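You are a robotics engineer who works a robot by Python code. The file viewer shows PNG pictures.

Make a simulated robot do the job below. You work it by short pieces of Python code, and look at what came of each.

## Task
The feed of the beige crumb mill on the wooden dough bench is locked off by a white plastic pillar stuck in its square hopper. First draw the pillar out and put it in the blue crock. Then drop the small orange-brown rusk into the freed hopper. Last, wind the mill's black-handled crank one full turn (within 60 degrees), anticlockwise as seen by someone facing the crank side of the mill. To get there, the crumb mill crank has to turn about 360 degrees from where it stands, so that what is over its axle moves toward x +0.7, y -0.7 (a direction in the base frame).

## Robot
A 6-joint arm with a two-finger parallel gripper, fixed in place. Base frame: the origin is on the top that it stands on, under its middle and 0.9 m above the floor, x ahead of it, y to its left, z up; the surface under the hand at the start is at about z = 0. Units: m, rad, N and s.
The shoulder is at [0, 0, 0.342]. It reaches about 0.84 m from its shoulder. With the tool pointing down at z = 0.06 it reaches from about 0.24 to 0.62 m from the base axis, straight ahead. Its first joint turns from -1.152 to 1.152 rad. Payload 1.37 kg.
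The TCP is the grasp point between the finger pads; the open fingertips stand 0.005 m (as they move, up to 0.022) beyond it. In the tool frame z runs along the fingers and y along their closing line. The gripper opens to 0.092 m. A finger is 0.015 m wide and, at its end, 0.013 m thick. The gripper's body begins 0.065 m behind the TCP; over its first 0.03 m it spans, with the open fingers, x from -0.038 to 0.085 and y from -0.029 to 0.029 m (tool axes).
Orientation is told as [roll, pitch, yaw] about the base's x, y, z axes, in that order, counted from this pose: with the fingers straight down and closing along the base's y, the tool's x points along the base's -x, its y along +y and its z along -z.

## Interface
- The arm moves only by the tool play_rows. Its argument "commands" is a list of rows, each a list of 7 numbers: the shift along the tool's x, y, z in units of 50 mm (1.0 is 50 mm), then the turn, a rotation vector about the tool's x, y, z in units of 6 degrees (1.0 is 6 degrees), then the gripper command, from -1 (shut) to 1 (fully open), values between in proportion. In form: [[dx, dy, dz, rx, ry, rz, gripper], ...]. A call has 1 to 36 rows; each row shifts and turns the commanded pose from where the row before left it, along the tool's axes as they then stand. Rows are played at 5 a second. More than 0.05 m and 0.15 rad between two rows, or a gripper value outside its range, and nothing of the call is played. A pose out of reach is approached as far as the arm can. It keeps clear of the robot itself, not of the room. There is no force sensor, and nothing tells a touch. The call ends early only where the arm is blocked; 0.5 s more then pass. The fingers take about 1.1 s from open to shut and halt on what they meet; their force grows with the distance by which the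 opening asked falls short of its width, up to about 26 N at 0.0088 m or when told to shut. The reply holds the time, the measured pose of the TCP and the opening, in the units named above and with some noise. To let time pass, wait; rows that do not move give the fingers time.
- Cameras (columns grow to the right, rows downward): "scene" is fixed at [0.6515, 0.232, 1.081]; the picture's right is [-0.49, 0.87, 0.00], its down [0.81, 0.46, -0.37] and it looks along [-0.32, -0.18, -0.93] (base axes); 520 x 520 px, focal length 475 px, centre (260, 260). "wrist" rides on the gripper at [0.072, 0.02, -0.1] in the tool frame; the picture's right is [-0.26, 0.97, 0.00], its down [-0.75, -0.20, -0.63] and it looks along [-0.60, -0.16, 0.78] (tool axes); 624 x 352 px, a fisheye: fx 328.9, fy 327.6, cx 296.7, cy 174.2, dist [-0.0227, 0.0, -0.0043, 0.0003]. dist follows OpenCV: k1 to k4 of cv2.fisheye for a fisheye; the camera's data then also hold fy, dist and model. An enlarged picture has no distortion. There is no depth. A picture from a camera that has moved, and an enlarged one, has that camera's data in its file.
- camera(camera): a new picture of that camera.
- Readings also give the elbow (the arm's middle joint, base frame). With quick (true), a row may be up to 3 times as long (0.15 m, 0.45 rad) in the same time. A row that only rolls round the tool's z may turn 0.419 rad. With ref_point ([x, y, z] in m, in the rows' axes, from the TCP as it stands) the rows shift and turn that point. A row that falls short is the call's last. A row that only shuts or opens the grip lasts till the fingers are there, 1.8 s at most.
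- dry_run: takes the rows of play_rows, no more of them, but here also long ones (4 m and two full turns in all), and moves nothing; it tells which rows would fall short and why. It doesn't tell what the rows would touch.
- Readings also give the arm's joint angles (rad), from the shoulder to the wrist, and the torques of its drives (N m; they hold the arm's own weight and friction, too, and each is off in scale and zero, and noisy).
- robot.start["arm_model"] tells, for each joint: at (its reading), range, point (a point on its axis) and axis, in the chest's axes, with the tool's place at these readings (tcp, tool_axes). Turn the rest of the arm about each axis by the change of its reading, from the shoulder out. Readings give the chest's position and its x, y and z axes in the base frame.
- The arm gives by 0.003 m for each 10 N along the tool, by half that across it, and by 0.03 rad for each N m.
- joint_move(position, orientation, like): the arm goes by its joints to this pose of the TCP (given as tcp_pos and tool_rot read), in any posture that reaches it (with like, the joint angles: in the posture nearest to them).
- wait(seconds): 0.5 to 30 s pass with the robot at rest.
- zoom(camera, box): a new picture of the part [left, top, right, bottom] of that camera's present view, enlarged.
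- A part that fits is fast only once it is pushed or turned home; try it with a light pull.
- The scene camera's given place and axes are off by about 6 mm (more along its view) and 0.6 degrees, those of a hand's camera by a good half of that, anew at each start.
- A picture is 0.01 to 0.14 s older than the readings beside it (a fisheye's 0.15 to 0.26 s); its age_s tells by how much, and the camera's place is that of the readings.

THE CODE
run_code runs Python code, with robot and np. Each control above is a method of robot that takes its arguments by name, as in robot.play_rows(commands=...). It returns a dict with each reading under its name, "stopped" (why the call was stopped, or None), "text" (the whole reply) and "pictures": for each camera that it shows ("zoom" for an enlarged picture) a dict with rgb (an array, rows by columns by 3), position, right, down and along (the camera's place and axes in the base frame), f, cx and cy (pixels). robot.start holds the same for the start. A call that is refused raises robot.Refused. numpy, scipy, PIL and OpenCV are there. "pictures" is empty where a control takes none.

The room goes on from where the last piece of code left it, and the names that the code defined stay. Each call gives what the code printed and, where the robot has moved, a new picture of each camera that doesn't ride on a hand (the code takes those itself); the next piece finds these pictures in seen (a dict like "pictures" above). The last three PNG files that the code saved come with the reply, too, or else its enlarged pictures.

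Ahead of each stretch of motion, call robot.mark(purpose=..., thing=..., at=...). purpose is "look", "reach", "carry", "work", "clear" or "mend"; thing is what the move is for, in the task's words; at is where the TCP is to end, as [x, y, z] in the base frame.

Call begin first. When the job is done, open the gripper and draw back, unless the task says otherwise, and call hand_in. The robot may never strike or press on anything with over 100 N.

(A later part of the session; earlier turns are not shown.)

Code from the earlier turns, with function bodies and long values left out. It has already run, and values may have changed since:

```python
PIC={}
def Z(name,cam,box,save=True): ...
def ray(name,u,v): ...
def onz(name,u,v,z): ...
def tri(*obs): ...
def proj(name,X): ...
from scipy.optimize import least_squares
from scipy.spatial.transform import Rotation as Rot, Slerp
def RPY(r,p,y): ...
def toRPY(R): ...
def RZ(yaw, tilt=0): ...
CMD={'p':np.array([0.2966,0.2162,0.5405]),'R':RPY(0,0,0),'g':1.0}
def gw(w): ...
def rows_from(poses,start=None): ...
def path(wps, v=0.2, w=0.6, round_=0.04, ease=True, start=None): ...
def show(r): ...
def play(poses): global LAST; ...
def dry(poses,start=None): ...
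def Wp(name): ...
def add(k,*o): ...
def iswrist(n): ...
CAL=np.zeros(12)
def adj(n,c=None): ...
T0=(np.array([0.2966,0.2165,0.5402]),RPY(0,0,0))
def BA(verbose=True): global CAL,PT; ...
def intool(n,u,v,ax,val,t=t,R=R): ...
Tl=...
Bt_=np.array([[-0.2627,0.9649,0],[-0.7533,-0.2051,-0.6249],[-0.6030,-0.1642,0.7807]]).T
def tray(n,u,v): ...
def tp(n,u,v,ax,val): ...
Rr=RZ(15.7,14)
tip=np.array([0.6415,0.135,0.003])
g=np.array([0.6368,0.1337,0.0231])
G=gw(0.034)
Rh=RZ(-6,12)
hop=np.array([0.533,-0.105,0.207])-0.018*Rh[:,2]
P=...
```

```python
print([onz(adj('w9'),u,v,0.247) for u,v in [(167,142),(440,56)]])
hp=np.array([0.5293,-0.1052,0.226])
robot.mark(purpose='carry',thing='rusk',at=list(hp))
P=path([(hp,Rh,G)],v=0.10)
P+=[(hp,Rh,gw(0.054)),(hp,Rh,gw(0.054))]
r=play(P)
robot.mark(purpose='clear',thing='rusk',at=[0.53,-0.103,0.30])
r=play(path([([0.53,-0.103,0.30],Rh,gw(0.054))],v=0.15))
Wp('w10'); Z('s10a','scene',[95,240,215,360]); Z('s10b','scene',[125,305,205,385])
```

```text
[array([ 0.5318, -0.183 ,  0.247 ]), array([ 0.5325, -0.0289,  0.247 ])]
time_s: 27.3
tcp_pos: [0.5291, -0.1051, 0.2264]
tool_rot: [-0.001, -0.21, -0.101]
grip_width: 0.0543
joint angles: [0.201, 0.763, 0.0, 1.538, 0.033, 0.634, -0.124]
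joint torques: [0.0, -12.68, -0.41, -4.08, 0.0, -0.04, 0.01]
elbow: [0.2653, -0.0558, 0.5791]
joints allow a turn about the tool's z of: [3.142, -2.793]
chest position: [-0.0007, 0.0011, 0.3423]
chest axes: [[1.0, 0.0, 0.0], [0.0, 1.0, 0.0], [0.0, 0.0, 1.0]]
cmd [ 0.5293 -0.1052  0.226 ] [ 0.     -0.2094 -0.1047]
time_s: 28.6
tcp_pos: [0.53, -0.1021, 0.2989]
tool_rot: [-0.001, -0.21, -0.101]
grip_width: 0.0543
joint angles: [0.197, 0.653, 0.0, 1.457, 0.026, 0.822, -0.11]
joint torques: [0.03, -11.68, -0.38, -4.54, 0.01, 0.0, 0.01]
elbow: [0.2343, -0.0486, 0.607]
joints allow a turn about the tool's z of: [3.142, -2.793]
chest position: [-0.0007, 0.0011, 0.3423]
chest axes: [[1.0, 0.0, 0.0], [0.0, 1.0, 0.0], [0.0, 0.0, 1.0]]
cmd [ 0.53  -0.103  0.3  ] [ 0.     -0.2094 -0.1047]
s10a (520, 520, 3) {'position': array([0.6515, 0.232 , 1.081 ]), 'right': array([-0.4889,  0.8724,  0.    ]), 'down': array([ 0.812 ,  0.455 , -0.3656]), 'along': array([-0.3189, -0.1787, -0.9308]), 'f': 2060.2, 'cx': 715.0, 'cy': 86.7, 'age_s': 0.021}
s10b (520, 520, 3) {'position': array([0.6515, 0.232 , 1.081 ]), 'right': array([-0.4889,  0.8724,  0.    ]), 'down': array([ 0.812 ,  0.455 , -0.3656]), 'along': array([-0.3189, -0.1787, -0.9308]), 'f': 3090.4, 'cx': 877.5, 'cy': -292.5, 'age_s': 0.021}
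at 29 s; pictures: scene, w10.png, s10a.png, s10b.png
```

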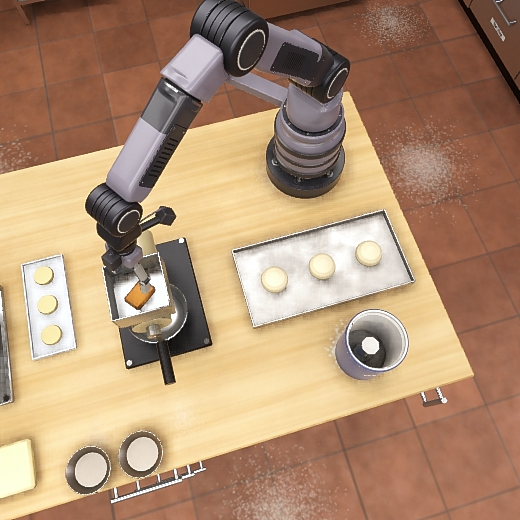

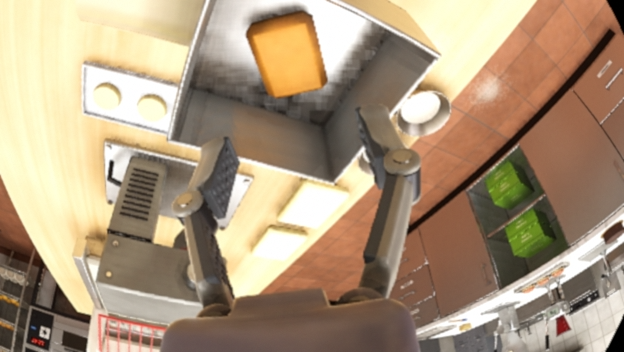

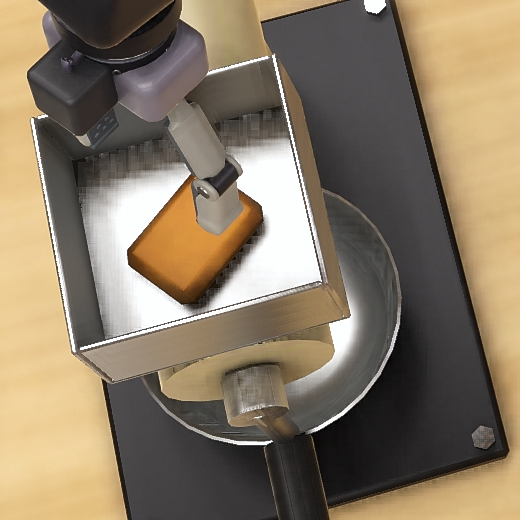

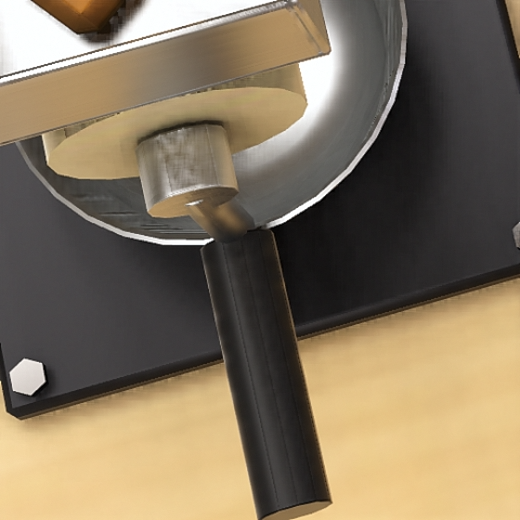

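```python
BA(False)
def linedist(n,u,v,p0,a):
    o,d=ray(adj(n),u,v); c=np.cross(d,a); return abs((o-p0)@c)/np.linalg.norm(c)
H={'sz3':[(215,226),(268,479),(281,211),(336,462)],'wz3':[(324,289),(541,382),(308,347),(519,435)],'w4d':[(114,195),(432,405),(35,251),(365,457)],'w7b':[(0,175),(444,290),(0,382),(371,440)]}
HB={'sz3':[(154,131),(165,192),(236,115),(249,178)],'wz3':[(239,382),(290,401),(222,464),(258,476)]}
BR={'sz1':[(120,68),(133,128),(222,46),(238,105)],'sz3':[(69,124),(75,150),(305,60),(313,92)],'wz1':[(182,254),(449,368),(128,352),(243,396)]}
def fit(x):
    a=np.array([np.cos(x[0]),np.sin(x[0]),0]);b=np.array([a[1],-a[0],0]);z=np.array([0,0,1.])
    ph=b*x[1]+z*x[2];pa=b*x[4]+z*x[5]
    return [linedist(n,u,v,ph,a)-x[3] for n in H for u,v in H[n]]+[linedist(n,u,v,pa,a)-x[6] for n in HB for u,v in HB[n]]+[linedist(n,u,v,pa,a)-x[7] for n in BR for u,v in BR[n]]
s=least_squares(fit,[np.pi/4,0.452,0.083,0.011,0.452,0.15,0.014,0.04]);print(np.degrees(s.x[0]),s.x,np.round(s.fun,4))
x=s.x;a=np.array([np.cos(x[0]),np.sin(x[0]),0]);b=np.array([a[1],-a[0],0]);zz=np.array([0,0,1.])
hub=tri((adj('sz3'),206,186),(adj('wz3'),274,438))[0]
print('hub end',hub,hub@a,hub@b,'handle end',PT['hend'],PT['hend']@a,PT['hend']@b,'hopper front',PT['hopFR']@a)
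print('radius',np.hypot(x[1]-x[4],x[2]-x[5]))
for k in ('bolt1','bolt2','hopNL','hopNR','hopFR'): print(k,PT[k]@a,PT[k]@b)
for uv in [(377,354),(160,416),(307,73),(104,124)]:
    q=onz(adj('sz1'),*uv,0.015);print(q@a,q@b)
```

```text
cost 23.430036929545885 225 CAL [-0.005   0.0045 -0.0124 -0.0044  0.0011  0.0112  0.0002  0.0008 -0.0019
 -0.004   0.0018 -0.0086] ex [ 0.0995  0.0626  0.2245  0.0091  0.0558 -0.0357]
44.64316000661205 [0.7792 0.4484 0.0845 0.0115 0.4484 0.1552 0.0138 0.0392] [ 0.0001  0.0001  0.0003  0.0005 -0.0011 -0.0005  0.0004 -0.0002  0.
  0.0004 -0.0006 -0.0006  0.0002  0.0002  0.0005  0.0002 -0.0002  0.0002
 -0.0003 -0.0004 -0.0001  0.0005  0.0005 -0.0003  0.0001 -0.0009 -0.001
  0.001   0.0007  0.0004  0.0005  0.0007 -0.0005 -0.0004 -0.0003 -0.0004]
hub end [ 0.5875 -0.0511  0.1538] 0.38209702366766435 0.4491874046590269 handle end [0.6497 0.0116 0.085 ] 0.47038341490047875 0.4482592763404157 hopper front 0.359039129716931
radius 0.07077764744229874
bolt1 0.1304406810036176 0.35967805114327056
bolt2 0.388523013147134 0.35913917167663895
hopNL 0.25150215823046296 0.5019717523142158
hopNR 0.2517014133828413 0.3956103093016804
hopFR 0.359039129716931 0.39517811916962775
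0.3882065712830597 0.3593918289860474
0.38876028068420543 0.5374903234537066
0.12996615120001778 0.35973586378811034
0.12830258313720072 0.5390592387179928
at 29 s; pictures: none, as the robot has not moved
```

```python
al=np.radians(44.72);a=np.array([np.cos(al),np.sin(al),0]);b=np.array([a[1],-a[0],0])
h0=PT['hend']; SG=0.443
def frame(th):
    z=np.sin(np.radians(th))*b-np.cos(np.radians(th))*zz; return np.array([a,np.cross(z,a),z]).T
Rc=frame(30); RAD=0.0705
cen=a*SG+b*0.449+zz*0.155
def cp(phi,rad=None): 
    f=np.radians(phi); return cen+(rad or RAD)*(-np.sin(f)*b-np.cos(f)*zz)
gp=cp(0); prec=gp-0.06*Rc[:,2]
print(gp,prec,toRPY(Rc))
sl=Slerp([0,1],Rot.from_matrix([CMD['R'],Rc]))
PA=path([([0.565,0.03,0.305],sl(0.55).as_matrix(),gw(0.055)),(gp-0.15*Rc[:,2],sl(0.88).as_matrix(),gw(0.055)),(prec,Rc,gw(0.055))],v=0.18,w=0.68,round_=0.04)
print(len(PA)); print(np.array([np.r_[p[0],p[0]@a,p[0]@b] for p in PA]))
dry(PA+[(gp,Rc,0)]+[(cp(f),Rc,0) for f in range(30,391,30)][:35-len(PA)])
dry([(PA[10][0],PA[10][1],0),(prec,Rc,0),(gp,Rc,0)]+[(cp(f),Rc,0) for f in range(15,376,15)])
```

```text
[ 0.6307 -0.0073  0.0845] [0.6096 0.014  0.1365] [ 0.5236  0.     -2.3611]
20
[[ 0.5307 -0.1002  0.3001  0.3066  0.4447]
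 [ 0.5329 -0.0918  0.3004  0.3141  0.4403]
 [ 0.5365 -0.0784  0.3009  0.326   0.4332]
 [ 0.5402 -0.0641  0.3015  0.3388  0.4257]
 [ 0.544  -0.0498  0.302   0.3515  0.4182]
 [ 0.5478 -0.0355  0.3025  0.3642  0.4106]
 [ 0.5515 -0.0212  0.3031  0.377   0.4031]
 [ 0.5553 -0.0069  0.3036  0.3897  0.3956]
 [ 0.5591  0.0074  0.3042  0.4025  0.3881]
 [ 0.5627  0.021   0.3035  0.4146  0.3811]
 [ 0.5658  0.0299  0.2962  0.4231  0.3769]
 [ 0.5683  0.0341  0.2819  0.4278  0.3757]
 [ 0.5706  0.0369  0.2656  0.4315  0.3753]
 [ 0.5729  0.0398  0.2494  0.4351  0.3749]
 [ 0.5753  0.0427  0.2331  0.4388  0.3745]
 [ 0.5797  0.0423  0.2138  0.4417  0.3779]
 [ 0.5886  0.0351  0.1884  0.4429  0.3892]
 [ 0.6     0.0237  0.1601  0.443   0.4053]
 [ 0.6072  0.0164  0.1424  0.443   0.4156]
 [ 0.6096  0.014   0.1365  0.443   0.419 ]]
would fall short: row 18, 19, 20, 21, 22, 23, 24, 25, 33, 34 (row 18: joint 6 at its end (1 is at the shoulder); short by 0.011 m and 0.035 rad; another posture of the arm reaches the last pose)
would fall short: row 2, 3, 4, 5, 6, 7, 8, 9, 10, 11, 12, 27, 28 (row 2: joint 6 at its end (1 is at the shoulder); short by 0.019 m and 0.105 rad; another posture of the arm reaches the last pose)
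at 29 s; pictures: scene
```

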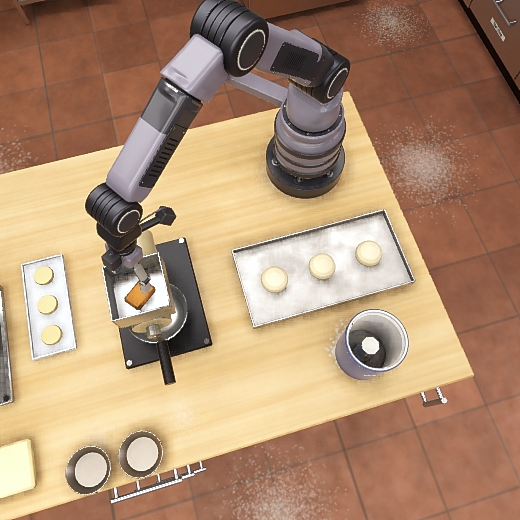

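```python
AM=robot.start['arm_model']; CH=np.array([-0.0003,0.0005,0.3423])
def FK(q,full=False):
    T=np.eye(4); pts=[]
    for i in range(7):
        ax=np.array(AM['axis'][i]); pt=np.array(AM['point'][i]); pts.append(T[:3,:3]@pt+T[:3,3]+CH)
        if np.linalg.norm(ax)<0.5: continue
        Rm=Rot.from_rotvec(ax/np.linalg.norm(ax)*(q[i]-AM['at'][i])).as_matrix()
        M=np.eye(4);M[:3,:3]=Rm;M[:3,3]=pt-Rm@pt;T=T@M
    p=T[:3,:3]@np.array(AM['tcp'])+T[:3,3]+CH; R=T[:3,:3]@np.array(AM['tool_axes']).T
    return (p,R,pts) if full else (p,R)
def IK(p,R,q0):
    idx=[0,1,3,4,5,6]
    def f(x):
        q=np.zeros(7);q[idx]=x;P,Q=FK(q);return np.r_[P-p,0.2*Rot.from_matrix(Q@R.T).as_rotvec()]
    s=least_squares(f,np.array(q0)[idx]);q=np.zeros(7);q[idx]=s.x;return q,np.linalg.norm(s.fun)
qn=np.array(LAST['joint angles']);print(FK(qn)[0],LAST['tcp_pos'])
for th in (30,20,15,10,0):
    print('tilt',th);q=np.array([0,1.1,0,1.1,-0.3,0.7,2.6])
    for f_ in range(0,360,45):
        q,e=IK(cp(f_),frame(th),q);print(f_,np.round(q,2),round(e,4))
```

```text
[ 0.5297 -0.1015  0.3003] [0.53, -0.1021, 0.2989]
tilt 30
0 [-0.11  1.23  0.    1.14 -0.8   0.58  3.11] 0.0
45 [-0.18  1.12  0.    1.34 -0.9   0.55  3.29] 0.0
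90 [-0.21  0.99  0.    1.43 -0.85  0.6   3.26] 0.0
135 [-0.18  0.92  0.    1.36 -0.72  0.67  3.08] 0.0
180 [-0.11  0.97  0.    1.17 -0.61  0.75  2.87] 0.0
225 [-0.04  1.11  0.    0.94 -0.54  0.8   2.73] 0.0
270 [-0.02  1.25  0.    0.81 -0.54  0.78  2.71] 0.0
315 [-0.04  1.29  0.    0.91 -0.63  0.68  2.85] 0.0
tilt 20
0 [-0.07  1.26  0.    1.01 -0.42  0.68  2.73] 0.0
45 [-0.14  1.13  0.    1.25 -0.5   0.61  2.88] 0.0
90 [-0.17  1.    0.    1.34 -0.48  0.65  2.89] 0.0
135 [-0.14  0.95  0.    1.25 -0.4   0.77  2.76] 0.0
180 [-0.07  1.01  0.    1.02 -0.34  0.9   2.61] 0.0
225 [-0.01  1.18  0.    0.72 -0.29  1.01  2.5 ] 0.0
270 [ 0.02  1.35  0.    0.53 -0.28  1.03  2.46] 0.0
315 [-0.01  1.35  0.    0.71 -0.33  0.86  2.55] 0.0
tilt 15
0 [-0.05  1.28  0.    0.93 -0.28  0.77  2.59] 0.0
45 [-0.11  1.14  0.    1.19 -0.33  0.68  2.72] 0.0
90 [-0.14  1.01  0.    1.28 -0.32  0.72  2.73] 0.0
135 [-0.11  0.97  0.    1.19 -0.28  0.84  2.64] 0.0
180 [-0.05  1.05  0.    0.93 -0.23  1.    2.52] 0.0
225 [ 0.01  1.25  0.    0.55 -0.2   1.16  2.41] 0.0
270 [ 0.03  1.49  0.    0.19 -0.19  1.27  2.36] 0.002
315 [ 0.01  1.41  0.    0.55 -0.22  1.01  2.45] 0.0
tilt 10
0 [-0.03  1.32  0.    0.83 -0.16  0.88  2.49] 0.0
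45 [-0.09  1.16  0.    1.12 -0.2   0.76  2.59] 0.0
90 [-0.12  1.03  0.    1.22 -0.19  0.79  2.61] 0.0
135 [-0.09  0.99  0.    1.11 -0.17  0.93  2.54] 0.0
180 [-0.03  1.09  0.    0.82 -0.14  1.12  2.44] 0.0
225 [ 0.03  1.4   0.    0.19 -0.12  1.42  2.34] 0.0014
270 [ 0.05  1.48  0.    0.19 -0.12  1.3   2.33] 0.0108
315 [ 0.03  1.56  0.    0.19 -0.13  1.26  2.36] 0.001
tilt 0
0 [0.01 1.44 0.   0.52 0.   1.18 2.35] 0.0
45 [-0.05  1.23  0.    0.95  0.    0.97  2.41] 0.0
90 [-0.07  1.09  0.    1.07  0.    0.98  2.43] 0.0
135 [-0.05  1.06  0.    0.94  0.    1.14  2.41] 0.0
180 [0.01 1.23 0.   0.49 0.   1.42 2.35] 0.0
225 [0.06 1.4  0.   0.19 0.   1.48 2.3 ] 0.0194
270 [0.08 1.48 0.   0.19 0.   1.37 2.28] 0.0289
315 [0.06 1.55 0.   0.19 0.   1.33 2.3 ] 0.0187
at 29 s; pictures: none, as the robot has not moved
```

```python
TH=lambda f: 20-4*np.sin(np.radians(f))
def boxd(p):
    v=np.array([p@a,p@b,p[2]]);lo=np.array([0.25,0.394,0.19]);hi=np.array([0.36,0.503,0.248]);return np.linalg.norm(np.maximum(0,np.maximum(lo-v,v-hi)))
q=np.array([0,1.1,0,1.1,-0.3,0.7,2.6])
for f_ in range(0,361,30):
    q,e=IK(cp(f_),frame(TH(f_)),q);p,R,pts=FK(q,True)
    print(f_,np.round(q,2),round(e,4),'forearm',round(min(boxd(pts[4]+(pts[5]-pts[4])*t) for t in np.linspace(-0.3,1,30)),3),'upper',round(min(boxd(pts[3]*t+pts[1]*(1-t)) for t in np.linspace(0,1,30)),3))
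Rc=frame(TH(0)); gp=cp(0); prec=gp-0.055*Rc[:,2]
sl=Slerp([0,1],Rot.from_matrix([CMD['R'],Rc]))
PA=path([([0.575,0.02,0.305],sl(0.55).as_matrix(),gw(0.055)),(gp-0.15*Rc[:,2],sl(0.88).as_matrix(),gw(0.055)),(prec,Rc,gw(0.055))],v=0.18,w=0.68,round_=0.04)
print(len(PA)); q=qn
for p_,R_,_ in PA:
    q,e=IK(p_,R_,q); print(p_,np.round(q,2),'tip',round(boxd(p_+0.02*R_[:,2]),3),'cam',round(boxd(p_+R_@[0.085,0.02,-0.07]),3),'back',round(boxd(p_+R_@[-0.045,0,-0.07]),3))
dry(PA)
dry([(PA[10][0],PA[10][1],0),(prec,Rc,0),(gp,Rc,0)]+[(cp(f),frame(TH(f)),0) for f in range(15,391,15)])
```

```text
0 [-0.07  1.26  0.    1.01 -0.42  0.68  2.73] 0.0 forearm 0.08 upper 0.242
30 [-0.11  1.18  0.    1.16 -0.41  0.65  2.78] 0.0 forearm 0.097 upper 0.272
60 [-0.14  1.09  0.    1.26 -0.38  0.65  2.79] 0.0 forearm 0.118 upper 0.304
90 [-0.15  1.01  0.    1.29 -0.35  0.7   2.76] 0.0 forearm 0.143 upper 0.33
120 [-0.14  0.96  0.    1.26 -0.33  0.77  2.72] 0.0 forearm 0.165 upper 0.342
150 [-0.11  0.96  0.    1.16 -0.33  0.85  2.66] 0.0 forearm 0.178 upper 0.339
180 [-0.07  1.01  0.    1.02 -0.34  0.9   2.61] 0.0 forearm 0.18 upper 0.318
210 [-0.03  1.1   0.    0.87 -0.35  0.93  2.57] 0.0 forearm 0.17 upper 0.284
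240 [-0.01  1.21  0.    0.73 -0.36  0.94  2.54] 0.0 forearm 0.145 upper 0.246
270 [ 0.    1.29  0.    0.67 -0.37  0.91  2.55] 0.0 forearm 0.115 upper 0.218
300 [-0.01  1.33  0.    0.72 -0.39  0.84  2.59] 0.0 forearm 0.089 upper 0.21
330 [-0.03  1.31  0.    0.85 -0.41  0.75  2.66] 0.0 forearm 0.076 upper 0.22
360 [-0.07  1.26  0.    1.01 -0.42  0.68  2.73] 0.0 forearm 0.08 upper 0.242
20
[ 0.531  -0.1004  0.3001] [ 0.19  0.66  0.    1.45  0.03  0.82 -0.08] tip 0.033 cam 0.11 back 0.13
[ 0.5338 -0.0925  0.3004] [0.18 0.65 0.   1.46 0.02 0.81 0.02] tip 0.033 cam 0.112 back 0.131
[ 0.5384 -0.08    0.3009] [0.15 0.65 0.   1.46 0.   0.79 0.18] tip 0.033 cam 0.116 back 0.131
[ 0.5433 -0.0667  0.3015] [ 0.12  0.65  0.    1.46 -0.02  0.78  0.36] tip 0.034 cam 0.121 back 0.132
[ 0.5482 -0.0533  0.302 ] [ 0.09  0.66  0.    1.45 -0.04  0.77  0.54] tip 0.035 cam 0.125 back 0.132
[ 0.553  -0.04    0.3026] [ 0.06  0.66  0.    1.45 -0.07  0.76  0.72] tip 0.036 cam 0.13 back 0.133
[ 0.5579 -0.0267  0.3031] [ 0.02  0.67  0.    1.43 -0.1   0.76  0.91] tip 0.041 cam 0.137 back 0.133
[ 0.5628 -0.0133  0.3036] [-0.01  0.68  0.    1.42 -0.14  0.76  1.1 ] tip 0.049 cam 0.148 back 0.133
[ 0.5677 -0.      0.3042] [-0.04  0.69  0.    1.39 -0.17  0.78  1.28] tip 0.059 cam 0.161 back 0.134
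[0.5724 0.0123 0.3034] [-0.07  0.7   0.    1.37 -0.21  0.79  1.47] tip 0.068 cam 0.173 back 0.134
[0.5766 0.0198 0.2965] [-0.09  0.73  0.    1.35 -0.24  0.79  1.64] tip 0.072 cam 0.179 back 0.127
[0.5803 0.0225 0.2835] [-0.1   0.76  0.    1.34 -0.27  0.78  1.81] tip 0.072 cam 0.178 back 0.113
[0.5839 0.0241 0.2691] [-0.11  0.79  0.    1.34 -0.3   0.76  1.98] tip 0.074 cam 0.177 back 0.098
[0.5874 0.0258 0.2547] [-0.12  0.82  0.    1.32 -0.33  0.76  2.14] tip 0.077 cam 0.176 back 0.084
[0.5909 0.0274 0.2403] [-0.12  0.86  0.    1.3  -0.35  0.75  2.3 ] tip 0.08 cam 0.175 back 0.071
[0.5958 0.0264 0.221 ] [-0.13  0.91  0.    1.28 -0.38  0.75  2.46] tip 0.083 cam 0.173 back 0.055
[0.6028 0.0208 0.1934] [-0.12  0.97  0.    1.24 -0.4   0.73  2.57] tip 0.085 cam 0.169 back 0.039
[0.6108 0.0128 0.1623] [-0.1   1.05  0.    1.19 -0.41  0.71  2.67] tip 0.095 cam 0.169 back 0.037
[0.6158 0.0077 0.1427] [-0.09  1.1   0.    1.15 -0.42  0.71  2.73] tip 0.106 cam 0.168 back 0.038
[0.6175 0.006  0.1362] [-0.09  1.12  0.    1.13 -0.42  0.71  2.75] tip 0.11 cam 0.168 back 0.038
every row is in reach
every row is in reach
at 29 s; pictures: scene
```

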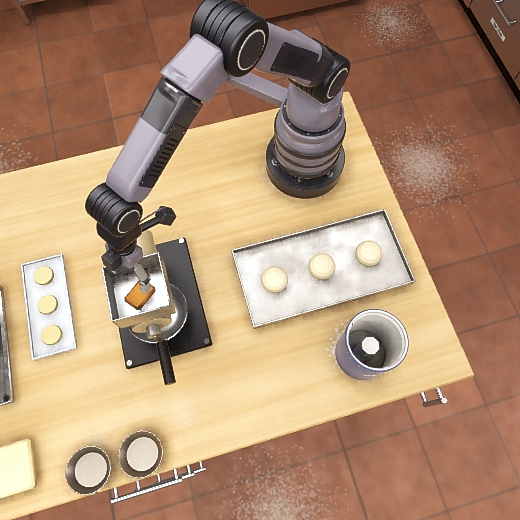

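```python
SG=0.449; cen=a*SG+b*0.449+zz*0.155
gp=cp(0); prec=gp-0.055*Rc[:,2]
PA=path([([0.58,0.025,0.305],sl(0.55).as_matrix(),gw(0.055)),(gp-0.15*Rc[:,2],sl(0.88).as_matrix(),gw(0.055)),(prec,Rc,gw(0.055))],v=0.18,w=0.68,round_=0.04)
robot.mark(purpose='reach',thing='crank handle',at=list(gp))
r=play(PA)
Wp('w11'); Z('w11a','wrist',[170,0,450,280]); Z('s11a','scene',[110,280,240,410])
```

```text
time_s: 33.1
tcp_pos: [0.6211, 0.0105, 0.1338]
tool_rot: [0.35, 0.0, -2.364]
grip_width: 0.0543
joint angles: [-0.099, 1.131, 0.0, 1.103, -0.415, 0.724, 2.751]
joint torques: [-0.09, -14.92, -0.43, -4.28, -0.22, -0.06, -0.01]
elbow: [0.3376, 0.032, 0.469]
joints allow a turn about the tool's z of: [0.175, -5.76]
chest position: [-0.0007, 0.0011, 0.3423]
chest axes: [[1.0, 0.0, 0.0], [0.0, 1.0, 0.0], [0.0, 0.0, 1.0]]
cmd [0.6217 0.0103 0.1362] [ 0.3491  0.     -2.3611]
w11a (624, 624, 3) {'position': array([0.6618, 0.0706, 0.2354]), 'right': array([ 0.4499, -0.8294,  0.3312]), 'down': array([-0.8221, -0.2398,  0.5163]), 'along': array([-0.3488, -0.5046, -0.7898]), 'f': 604.9, 'cx': 277.1, 'cy': 399.0, 'age_s': 0.205}
s11a (520, 520, 3) {'position': array([0.6515, 0.232 , 1.081 ]), 'right': array([-0.4889,  0.8724,  0.    ]), 'down': array([ 0.812 ,  0.455 , -0.3656]), 'along': array([-0.3189, -0.1787, -0.9308]), 'f': 1901.8, 'cx': 600.0, 'cy': -80.0, 'age_s': 0.024}
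at 33 s; pictures: scene, w11.png, w11a.png, s11a.png
```

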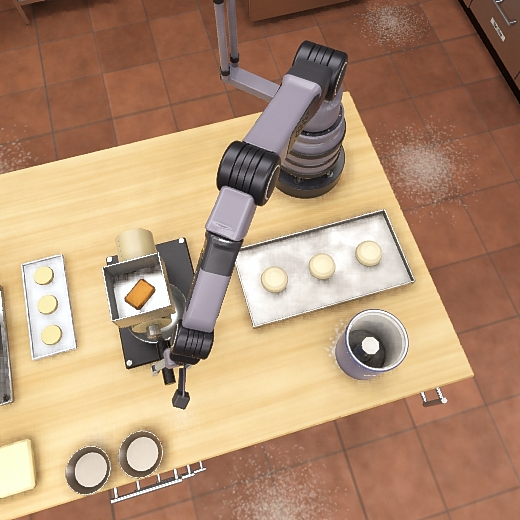

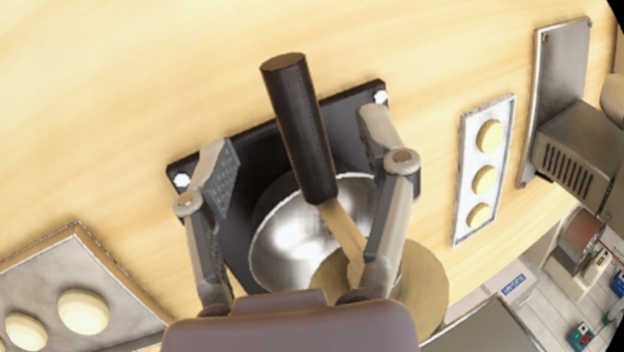

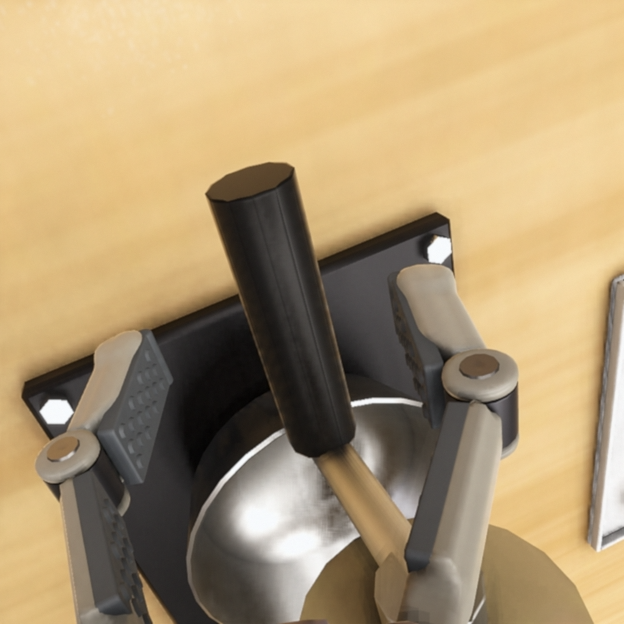

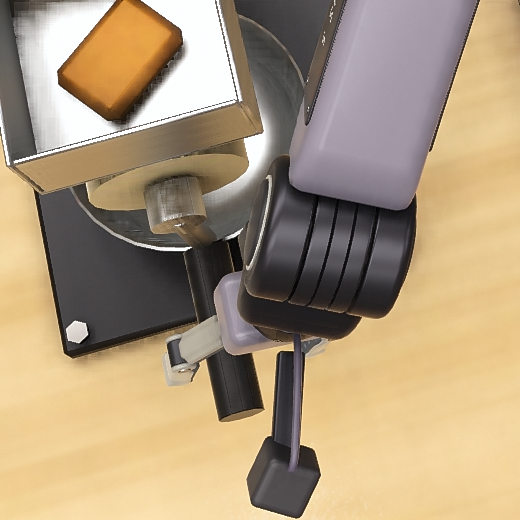

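```python
add('hend',('w11a',250,181)); add('bolt2',('w11a',57,412)); add('bolt3',('w11a',439,250),('sz3',56,347))
BA(False)
H['w11a']=[(207,194),(288,440),(294,169),(355,428)]
s=least_squares(fit,x);print(np.degrees(s.x[0]),s.x,np.round(s.fun,4))
print(PT['hend'],PT['hend']@a,PT['hend']@b)
# barrel front face circle from the wrist view
Z('w11b','wrist',[295,205,460,352])
r=robot.wait(seconds=0.5) if False else None
```

```text
cost 24.35483731077202 237 CAL [-0.005   0.0045 -0.0126 -0.0048  0.0012  0.0107  0.0005  0.0008 -0.0015
 -0.004   0.002  -0.0089] ex [ 0.0998  0.0626  0.2241  0.0084  0.0562 -0.035 ]
44.64284706015959 [0.7792 0.4482 0.0843 0.0115 0.4484 0.1549 0.0138 0.0392] [ 0.0003  0.0002  0.0002  0.0004 -0.0012 -0.0005  0.0005 -0.0002  0.0001
  0.0005 -0.0007 -0.0007  0.0001  0.0001  0.0005  0.0003 -0.0002  0.0006
  0.0002 -0.0003 -0.0002  0.0002 -0.0002 -0.0004 -0.0001  0.0006  0.0005
 -0.0003  0.0002 -0.0009 -0.0011  0.001   0.0007  0.0004  0.0005  0.0008
 -0.0006 -0.0004 -0.0003 -0.0004]
[0.65   0.012  0.0848] 0.47030526183688914 0.448864196896279
w11b (624, 624, 3) {'position': array([0.6618, 0.0706, 0.2354]), 'right': array([ 0.4499, -0.8294,  0.3312]), 'down': array([-0.8221, -0.2398,  0.5163]), 'along': array([-0.3488, -0.5046, -0.7898]), 'f': 992.0, 'cx': 5.6, 'cy': -72.8, 'age_s': 0.205}
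at 33 s; pictures: w11b.png
```

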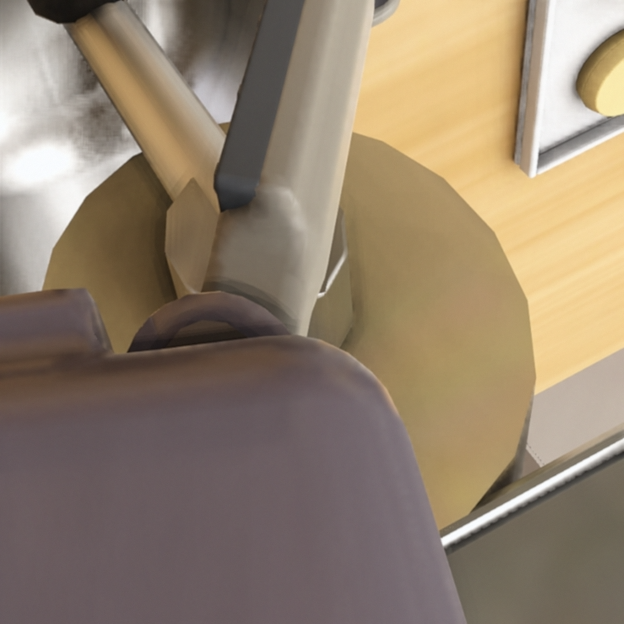

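```python
FP=[(52,252),(85,197),(140,155),(382,141),(444,180),(494,235),(526,302),(535,372)]
def ons(n,u,v,s_):
    o,d=ray(adj(n),u,v);q=o+d*(s_-o@a)/(d@a);return np.array([q@b,q[2]])
for s_ in (0.355,0.36,0.365):
    r_=least_squares(lambda y:[np.linalg.norm(ons('w11b',u,v,s_)-y[:2])-y[2] for u,v in FP],[0.449,0.155,0.04]);print(s_,r_.x,np.round(r_.fun,4))
FS=[(75,140),(100,112),(160,88),(230,75),(290,76),(313,92),(300,116),(250,141),(120,165),(85,160)]
for s_ in (0.355,0.36,0.365):
    r_=least_squares(lambda y:[np.linalg.norm(ons('sz3',u,v,s_)-y[:2])-y[2] for u,v in FS],[0.449,0.155,0.04]);print('scene',s_,r_.x,np.round(r_.fun,4))
print(robot.camera(camera='wrist')['text'])
```

```text
0.355 [0.4497 0.1512 0.0411] [ 0.      0.0003 -0.0005  0.0002  0.     -0.0001 -0.0001 -0.    ]
0.36 [0.4486 0.1538 0.0399] [ 0.      0.0003 -0.0005  0.0002  0.     -0.0001 -0.0001 -0.    ]
0.365 [0.4476 0.1564 0.0386] [ 0.      0.0003 -0.0004  0.0002  0.     -0.0001 -0.0001 -0.    ]
scene 0.355 [0.451  0.1417 0.0433] [-0.0031  0.0011  0.0026  0.0009 -0.0014 -0.0026  0.0004  0.0024  0.0008
 -0.001 ]
scene 0.36 [0.4483 0.1587 0.0425] [-0.0031  0.0011  0.0026  0.0008 -0.0014 -0.0026  0.0004  0.0024  0.0007
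 -0.0009]
scene 0.365 [0.4456 0.1758 0.0417] [-0.003   0.0011  0.0025  0.0008 -0.0013 -0.0026  0.0004  0.0024  0.0007
 -0.0009]
taken
at 33 s; pictures: none, as the robot has not moved
```

```python
CMD['p']=CMD['p']+np.array([-0.0003,0.0004,-0.0014])
RAD=0.070; cen=a*SG+b*0.4485+zz*0.1545; gp=cp(0)
robot.mark(purpose='reach',thing='crank handle',at=list(gp))
P=path([(gp,Rc,gw(0.045))],v=0.09)
P.append((gp,Rc,-1.0))
r=play(P)
Wp('w12'); Z('w12a','wrist',[200,50,400,250])
```

```text
time_s: 35.6
tcp_pos: [0.6349, -0.0012, 0.0841]
tool_rot: [0.348, 0.0, -2.36]
grip_width: 0.0226
joint angles: [-0.077, 1.272, 0.0, 0.972, -0.414, 0.709, 2.728]
joint torques: [-0.08, -16.18, -0.39, -4.66, -0.26, -0.08, 0.08]
elbow: [0.3521, 0.0277, 0.4177]
joints allow a turn about the tool's z of: [0.175, -5.76]
chest position: [-0.0007, 0.0011, 0.3423]
chest axes: [[1.0, 0.0, 0.0], [0.0, 1.0, 0.0], [0.0, 0.0, 1.0]]
cmd [ 0.6346 -0.0027  0.0845] [ 0.3491  0.     -2.3611]
w12a (624, 624, 3) {'position': array([0.6744, 0.0594, 0.1847]), 'right': array([ 0.4513, -0.8288,  0.331 ]), 'down': array([-0.821 , -0.2403,  0.5179]), 'along': array([-0.3497, -0.5054, -0.7888]), 'f': 938.0, 'cx': 300.7, 'cy': 392.1, 'age_s': 0.213}
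at 36 s; pictures: scene, w12.png, w12a.png
```

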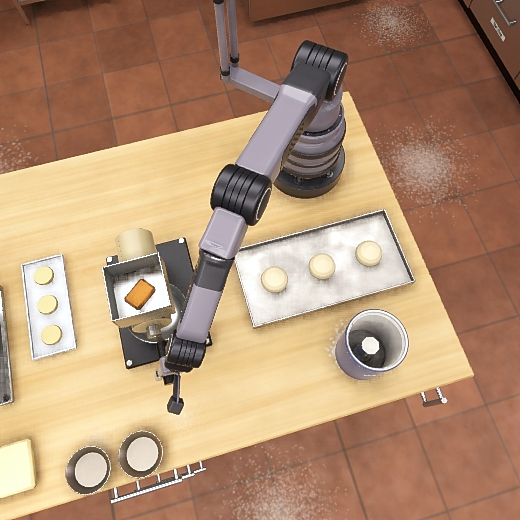

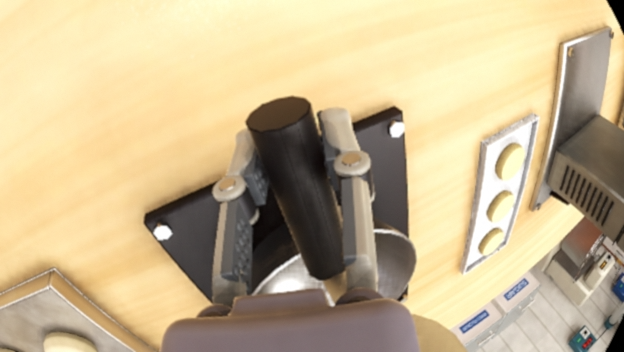

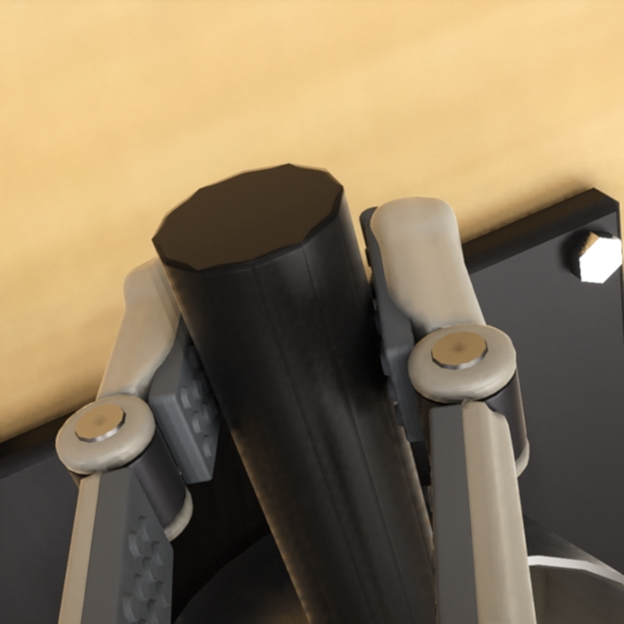

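```python
def arc(f0,f1,step=12.0):
    n=int(np.ceil(abs(f1-f0)/step))+2; t=np.arange(1,n+1); w=np.ones(n); w[0]=w[-1]=0.3; w[1]=w[-2]=0.7
    fs=f0+(f1-f0)*np.cumsum(w)/w.sum()
    return [(cp(f),frame(TH(f)),-1.0) for f in fs]
robot.mark(purpose='work',thing='crank',at=list(cp(95)))
r=play(arc(0,95,11))
Wp('w13'); Z('w13a','wrist',[200,50,400,250]); Z('s13a','scene',[100,270,230,400])
```

```text
time_s: 38.2
tcp_pos: [0.5827, 0.0486, 0.1574]
tool_rot: [0.268, 0.004, -2.36]
grip_width: 0.0237
joint angles: [-0.154, 1.012, 0.0, 1.267, -0.326, 0.726, 2.745]
joint torques: [2.87, -19.25, -0.41, -7.15, -1.22, -0.78, 0.19]
elbow: [0.3168, 0.0483, 0.5085]
joints allow a turn about the tool's z of: [0.175, -5.76]
chest position: [-0.0007, 0.0011, 0.3423]
chest axes: [[1.0, 0.0, -0.0001], [0.0, 1.0, 0.0], [0.0001, 0.0, 1.0]]
cmd [0.5856 0.0468 0.1606] [ 0.2795  0.     -2.3611]
w13a (624, 624, 3) {'position': array([0.6291, 0.1049, 0.2602]), 'right': array([ 0.4688, -0.8458,  0.2546]), 'down': array([-0.7914, -0.2741,  0.5465]), 'along': array([-0.3925, -0.4577, -0.7978]), 'f': 938.0, 'cx': 300.7, 'cy': 392.1, 'age_s': 0.201}
s13a (520, 520, 3) {'position': array([0.6515, 0.232 , 1.081 ]), 'right': array([-0.4889,  0.8724,  0.    ]), 'down': array([ 0.812 ,  0.455 , -0.3656]), 'along': array([-0.3189, -0.1787, -0.9308]), 'f': 1901.8, 'cx': 640.0, 'cy': -40.0, 'age_s': 0.019}
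at 39 s; pictures: scene, w13.png, w13a.png, s13a.png
```

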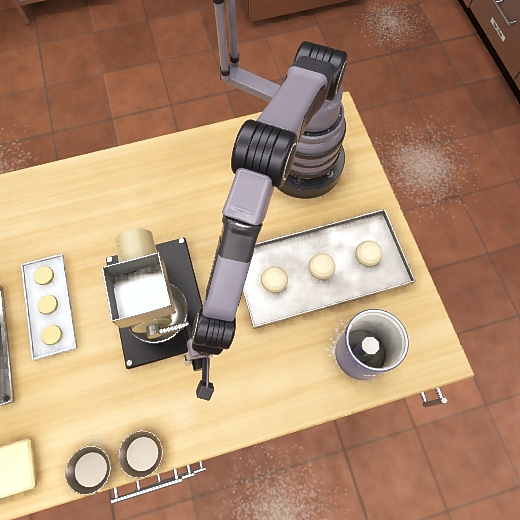

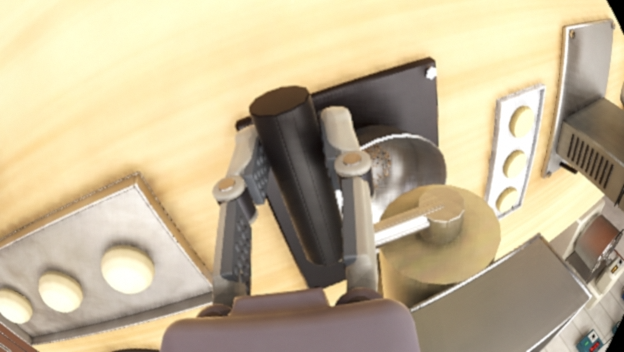

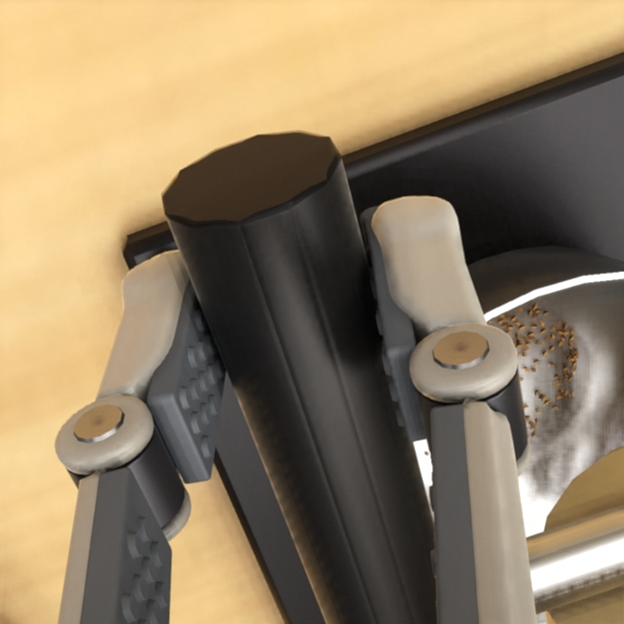

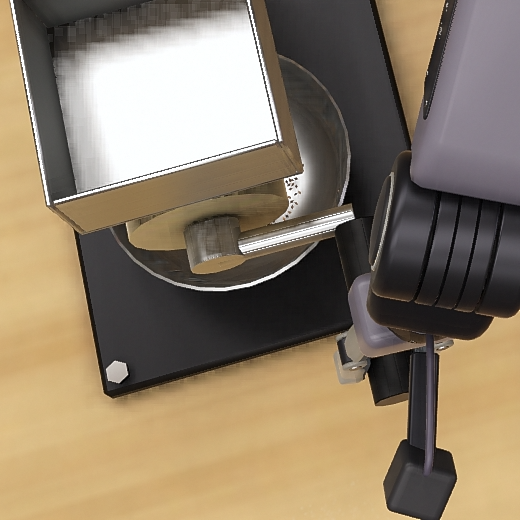

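```python
for n,uv in (('w12a',(248,217)),('w13a',(250,178))):
    print(n,tp(n,*uv,0,0.0213), end=' ')
    q=ons(n,*uv,0.4703); print(q,'r',np.hypot(q[0]-0.4485,q[1]-0.1545),'phi',np.degrees(np.arctan2(-(q[0]-0.4485),-(q[1]-0.1545))))
V12=[(153,239),(164,214),(197,188),(244,170),(289,164),(326,170),(344,187),(334,216),(300,246),(251,264),(200,270),(165,261)]
V13=[(163,197),(179,170),(214,150),(260,135),(302,131),(331,138),(340,157),(325,184),(288,205),(240,222),(196,222),(169,215)]
for n,V in (('w12a',V12),('w13a',V13)):
    Q=np.array([tp(n,*uv,0,0.0213)[1:] for uv in V]);c=Q.mean(0);print(c,np.round(np.degrees(np.arctan2(*(Q-c).T))%30,1),np.round(np.linalg.norm(Q-c,axis=1),4))
# gravity model from free readings
D=[([-0.63,0.161,0,1.367,0,1.614,0.63],[0,-6.83,-4.55,-0.01,0.08]),([0.264,0.74,0,1.105,0,1.297,-0.007],[-0.13,-12.65,-4.56,-0.02,0.12]),([-0.728,0.717,0,1.412,0,1.016,0.211],[0.26,-12.05,-4.06,0.03,0.02]),([-0.726,1.016,0,1.492,0,0.63,0.204],[0,-13.52,-3.5,0,0.14]),([-0.199,1.255,0,1.044,0.052,0.529,-0.122],[0.47,-15.29,-4.04,0.05,-0.21]),([-0.099,1.131,0,1.103,-0.415,0.724,2.751],[-0.09,-14.92,-4.28,-0.22,-0.06])]
def wrench(r):
    q=np.array(r['joint angles']);tau=np.array(r['joint torques'])
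    g2=np.linalg.lstsq(np.array([[np.sin(d[0][1]+0.24),np.sin(d[0][1]+d[0][3]),1] for d in D]),np.array([d[1][1] for d in D]),rcond=None)[0]@[np.sin(q[1]+0.24),np.sin(q[1]+q[3]),1]
    g4=np.linalg.lstsq(np.array([[np.sin(d[0][1]+d[0][3]),1] for d in D]),np.array([d[1][2] for d in D]),rcond=None)[0]@[np.sin(q[1]+q[3]),1]
    te=(tau-np.array([0,g2,0,g4,-0.2,-0.06,0]))[[0,1,3,4,5,6]]
    p,R=FK(q);J=[]
    for i in [0,1,3,4,5,6]:
        q2=q.copy();q2[i]+=1e-5;p2,R2=FK(q2);J.append(np.r_[p2-p,Rot.from_matrix(R2@R.T).as_rotvec()]/1e-5)
    J=np.array(J);Wt=np.array([1/.4,1/.5,1/.3,1/.06,1/.08,1/.04])
    A=np.vstack([J*Wt[:,None],np.c_[np.zeros((3,3)),np.eye(3)/0.4]]);w=np.linalg.lstsq(A,np.r_[te*Wt,0,0,0],rcond=None)[0]
    return 'tool F',R.T@w[:3],'tool M',R.T@w[3:]
print(wrench(LAST))
```

```text
w12a [ 0.0213  0.0006 -0.0004] [0.4477 0.0851] r 0.06940263158542316 phi 0.6780437630208259
w13a [0.0213 0.0004 0.0102] [0.3779 0.1487] r 0.07080436701193389 phi 85.3045185299608
[0.0004 0.0005] [26.3 25.2 25.2 25.5 25.2 26.4 25.5 27.5 27.6 24.6 24.4 24.1] [0.012  0.0125 0.0128 0.0126 0.0122 0.0121 0.0122 0.0122 0.0126 0.0122
 0.012  0.0119]
[0.0004 0.0108] [29.9  4.5  2.3  4.1  4.7  3.5  4.5  6.8  3.5  3.2  4.8  1.5] [0.012  0.0128 0.0125 0.0123 0.0122 0.0122 0.012  0.0124 0.0118 0.0121
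 0.0114 0.0119]
('tool F', array([-0.1637,  7.6956, -5.1111]), 'tool M', array([-0.369 ,  0.019 ,  0.1828]))
at 39 s; pictures: none, as the robot has not moved
```

```python
off=lambda f: np.interp(f,[95,110,135,195,290,345],[0,0.003,0.002,-0.004,-0.004,0])
def arc2(f0,f1,step=12.0):
    n=int(np.ceil(abs(f1-f0)/step))+2; w=np.ones(n); w[0]=w[-1]=0.3; w[1]=w[-2]=0.7
    fs=f0+(f1-f0)*np.cumsum(w)/w.sum()
    return [(cp(f)+off(f)*frame(TH(f))[:,2],frame(TH(f)),-1.0) for f in fs]
P=arc2(95,362,11); print(len(P)); d=dry(P)
if 'every row' in d['text']:
    robot.mark(purpose='work',thing='crank',at=list(cp(362)))
    r=play(P); print(wrench(r))
    Wp('w14'); Z('w14a','wrist',[200,50,400,250]); Z('s14a','scene',[100,270,230,400])
```

```text
27
every row is in reach
time_s: 44.5
tcp_pos: [0.635, -0.0023, 0.0852]
tool_rot: [0.344, 0.003, -2.358]
grip_width: 0.0229
joint angles: [-0.073, 1.265, 0.0, 0.986, -0.405, 0.7, 2.719]
joint torques: [-3.78, -16.55, -0.32, -4.12, 0.28, -0.34, 0.1]
elbow: [0.352, 0.0243, 0.4218]
joints allow a turn about the tool's z of: [0.175, -5.76]
chest position: [-0.0007, 0.0011, 0.3423]
chest axes: [[1.0, 0.0, 0.0], [0.0, 1.0, 0.0], [0.0, 0.0, 1.0]]
cmd [ 0.6329 -0.001   0.0845] [ 0.3466  0.     -2.3611]
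('tool F', array([ 2.2948, -4.8665, -4.4946]), 'tool M', array([-0.4453,  0.0638,  0.0913]))
w14a (624, 624, 3) {'position': array([0.6737, 0.0587, 0.1852]), 'right': array([ 0.4542, -0.83  ,  0.3236]), 'down': array([-0.8194, -0.2467,  0.5173]), 'along': array([-0.3496, -0.5002, -0.7923]), 'f': 938.0, 'cx': 300.7, 'cy': 392.1, 'age_s': 0.207}
s14a (520, 520, 3) {'position': array([0.6515, 0.232 , 1.081 ]), 'right': array([-0.4889,  0.8724,  0.    ]), 'down': array([ 0.812 ,  0.455 , -0.3656]), 'along': array([-0.3189, -0.1787, -0.9308]), 'f': 1901.8, 'cx': 640.0, 'cy': -40.0, 'age_s': 0.026}
at 45 s; pictures: scene, w14.png, w14a.png, s14a.png
```

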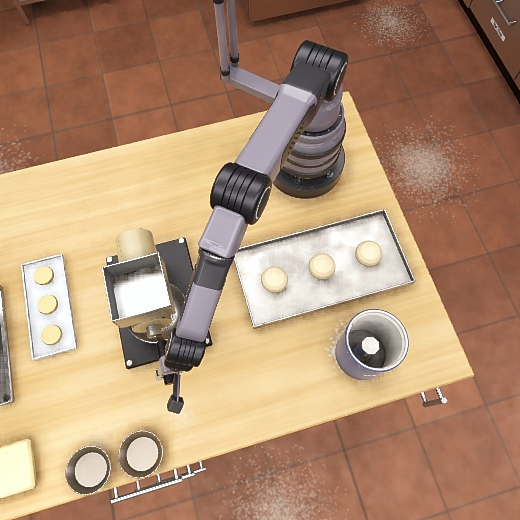

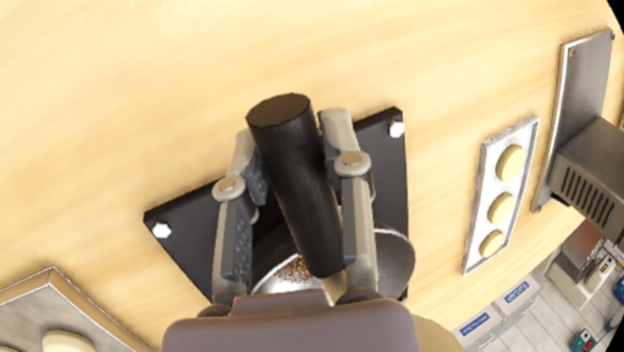

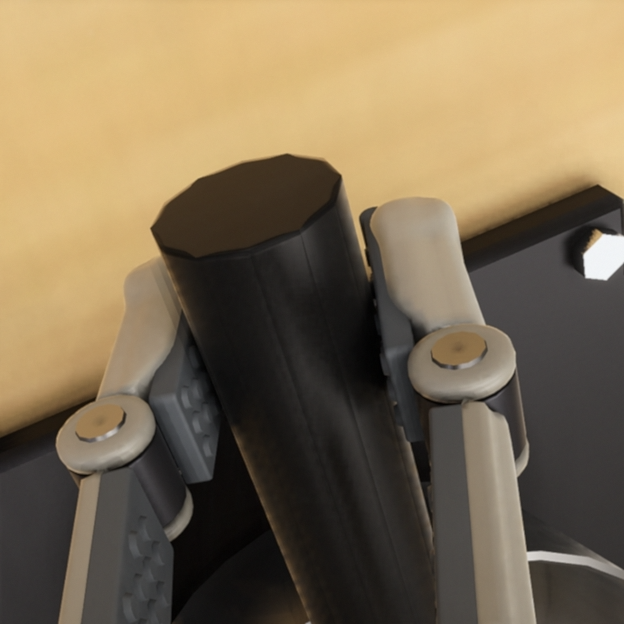

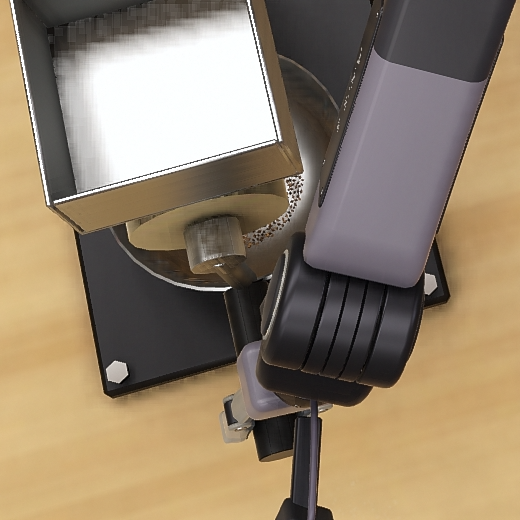

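```python
p0,Rn=CMD['p'].copy(),CMD['R'].copy()
end=p0-0.17*Rn[:,2]+0.02*a-0.03*b
robot.mark(purpose='clear',thing='crank handle',at=list(end))
st=(p0,Rn,gw(0.055))
P=[st]+path([(p0-0.07*Rn[:,2],Rn,gw(0.07)),(end,Rn,1.0)],v=0.16,start=st)
d=dry(P)
if 'every row' in d['text']: r=play(P)
Z('w15a','wrist',[200,0,480,280]); Z('s15a','scene',[85,225,255,395]); Z('s15b','scene',[322,295,422,395])
```

```text
every row is in reach
time_s: 47.9
tcp_pos: [0.5857, 0.0754, 0.2448]
tool_rot: [0.349, 0.005, -2.363]
grip_width: 0.0912
joint angles: [-0.222, 0.88, 0.0, 1.234, -0.386, 0.873, 2.812]
joint torques: [0.19, -13.43, -0.36, -4.75, -0.14, 0.04, -0.03]
elbow: [0.2872, 0.0658, 0.5488]
joints allow a turn about the tool's z of: [0.175, -5.76]
chest position: [-0.0007, 0.0011, 0.3423]
chest axes: [[1.0, 0.0, 0.0], [0.0, 1.0, 0.0], [0.0, 0.0, 1.0]]
cmd [0.5854 0.0754 0.2444] [ 0.3466  0.     -2.3611]
w15a (624, 624, 3) {'position': array([0.626 , 0.136 , 0.3463]), 'right': array([ 0.45  , -0.8302,  0.3292]), 'down': array([-0.8224, -0.2415,  0.5151]), 'along': array([-0.3481, -0.5024, -0.7915]), 'f': 584.9, 'cx': 201.3, 'cy': 400.7, 'age_s': 0.214}
s15a (520, 520, 3) {'position': array([0.6515, 0.232 , 1.081 ]), 'right': array([-0.4889,  0.8724,  0.    ]), 'down': array([ 0.812 ,  0.455 , -0.3656]), 'along': array([-0.3189, -0.1787, -0.9308]), 'f': 1454.3, 'cx': 535.3, 'cy': 107.1, 'age_s': 0.034}
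s15b (520, 520, 3) {'position': array([0.6515, 0.232 , 1.081 ]), 'right': array([-0.4889,  0.8724,  0.    ]), 'down': array([ 0.812 ,  0.455 , -0.3656]), 'along': array([-0.3189, -0.1787, -0.9308]), 'f': 2472.3, 'cx': -322.4, 'cy': -182.0, 'age_s': 0.034}
at 48 s; pictures: scene, w15a.png, s15a.png, s15b.png
```

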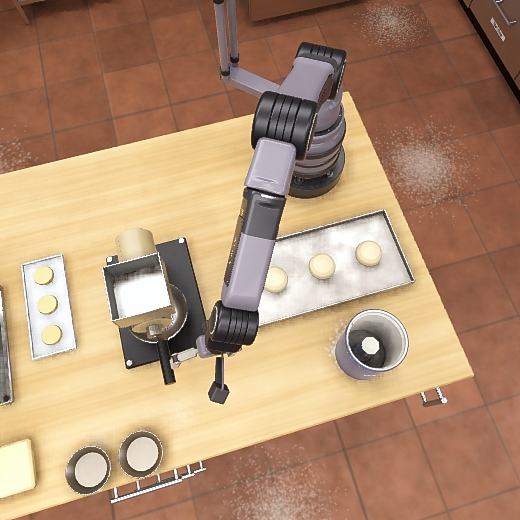

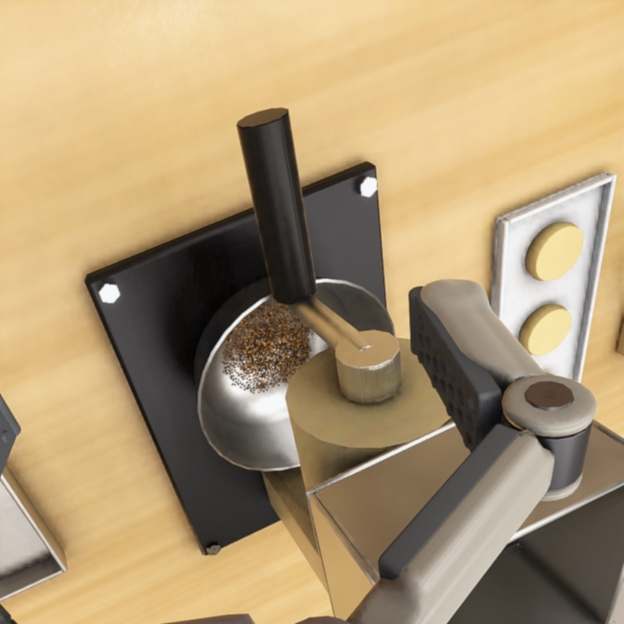

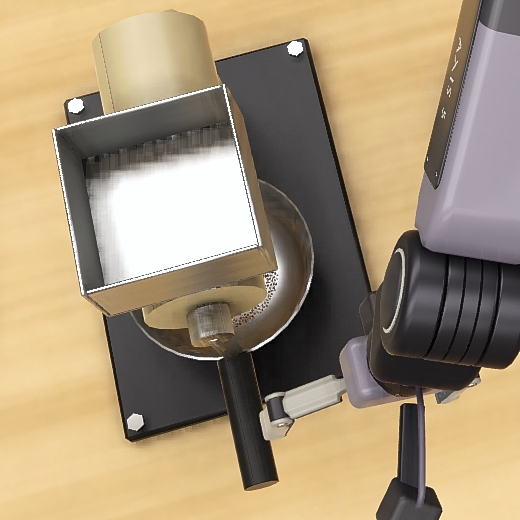

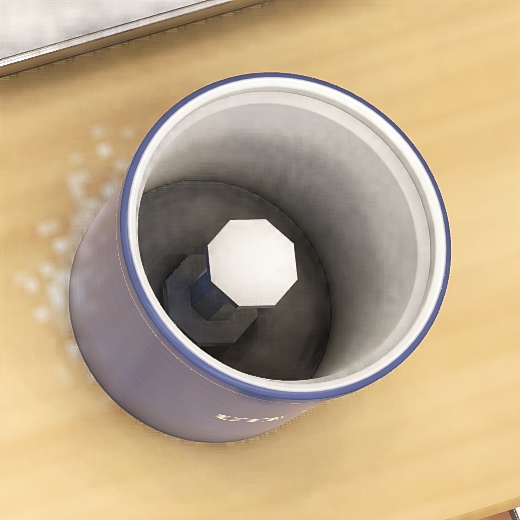

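Request:
hand_in()

```text
Handed in.
```

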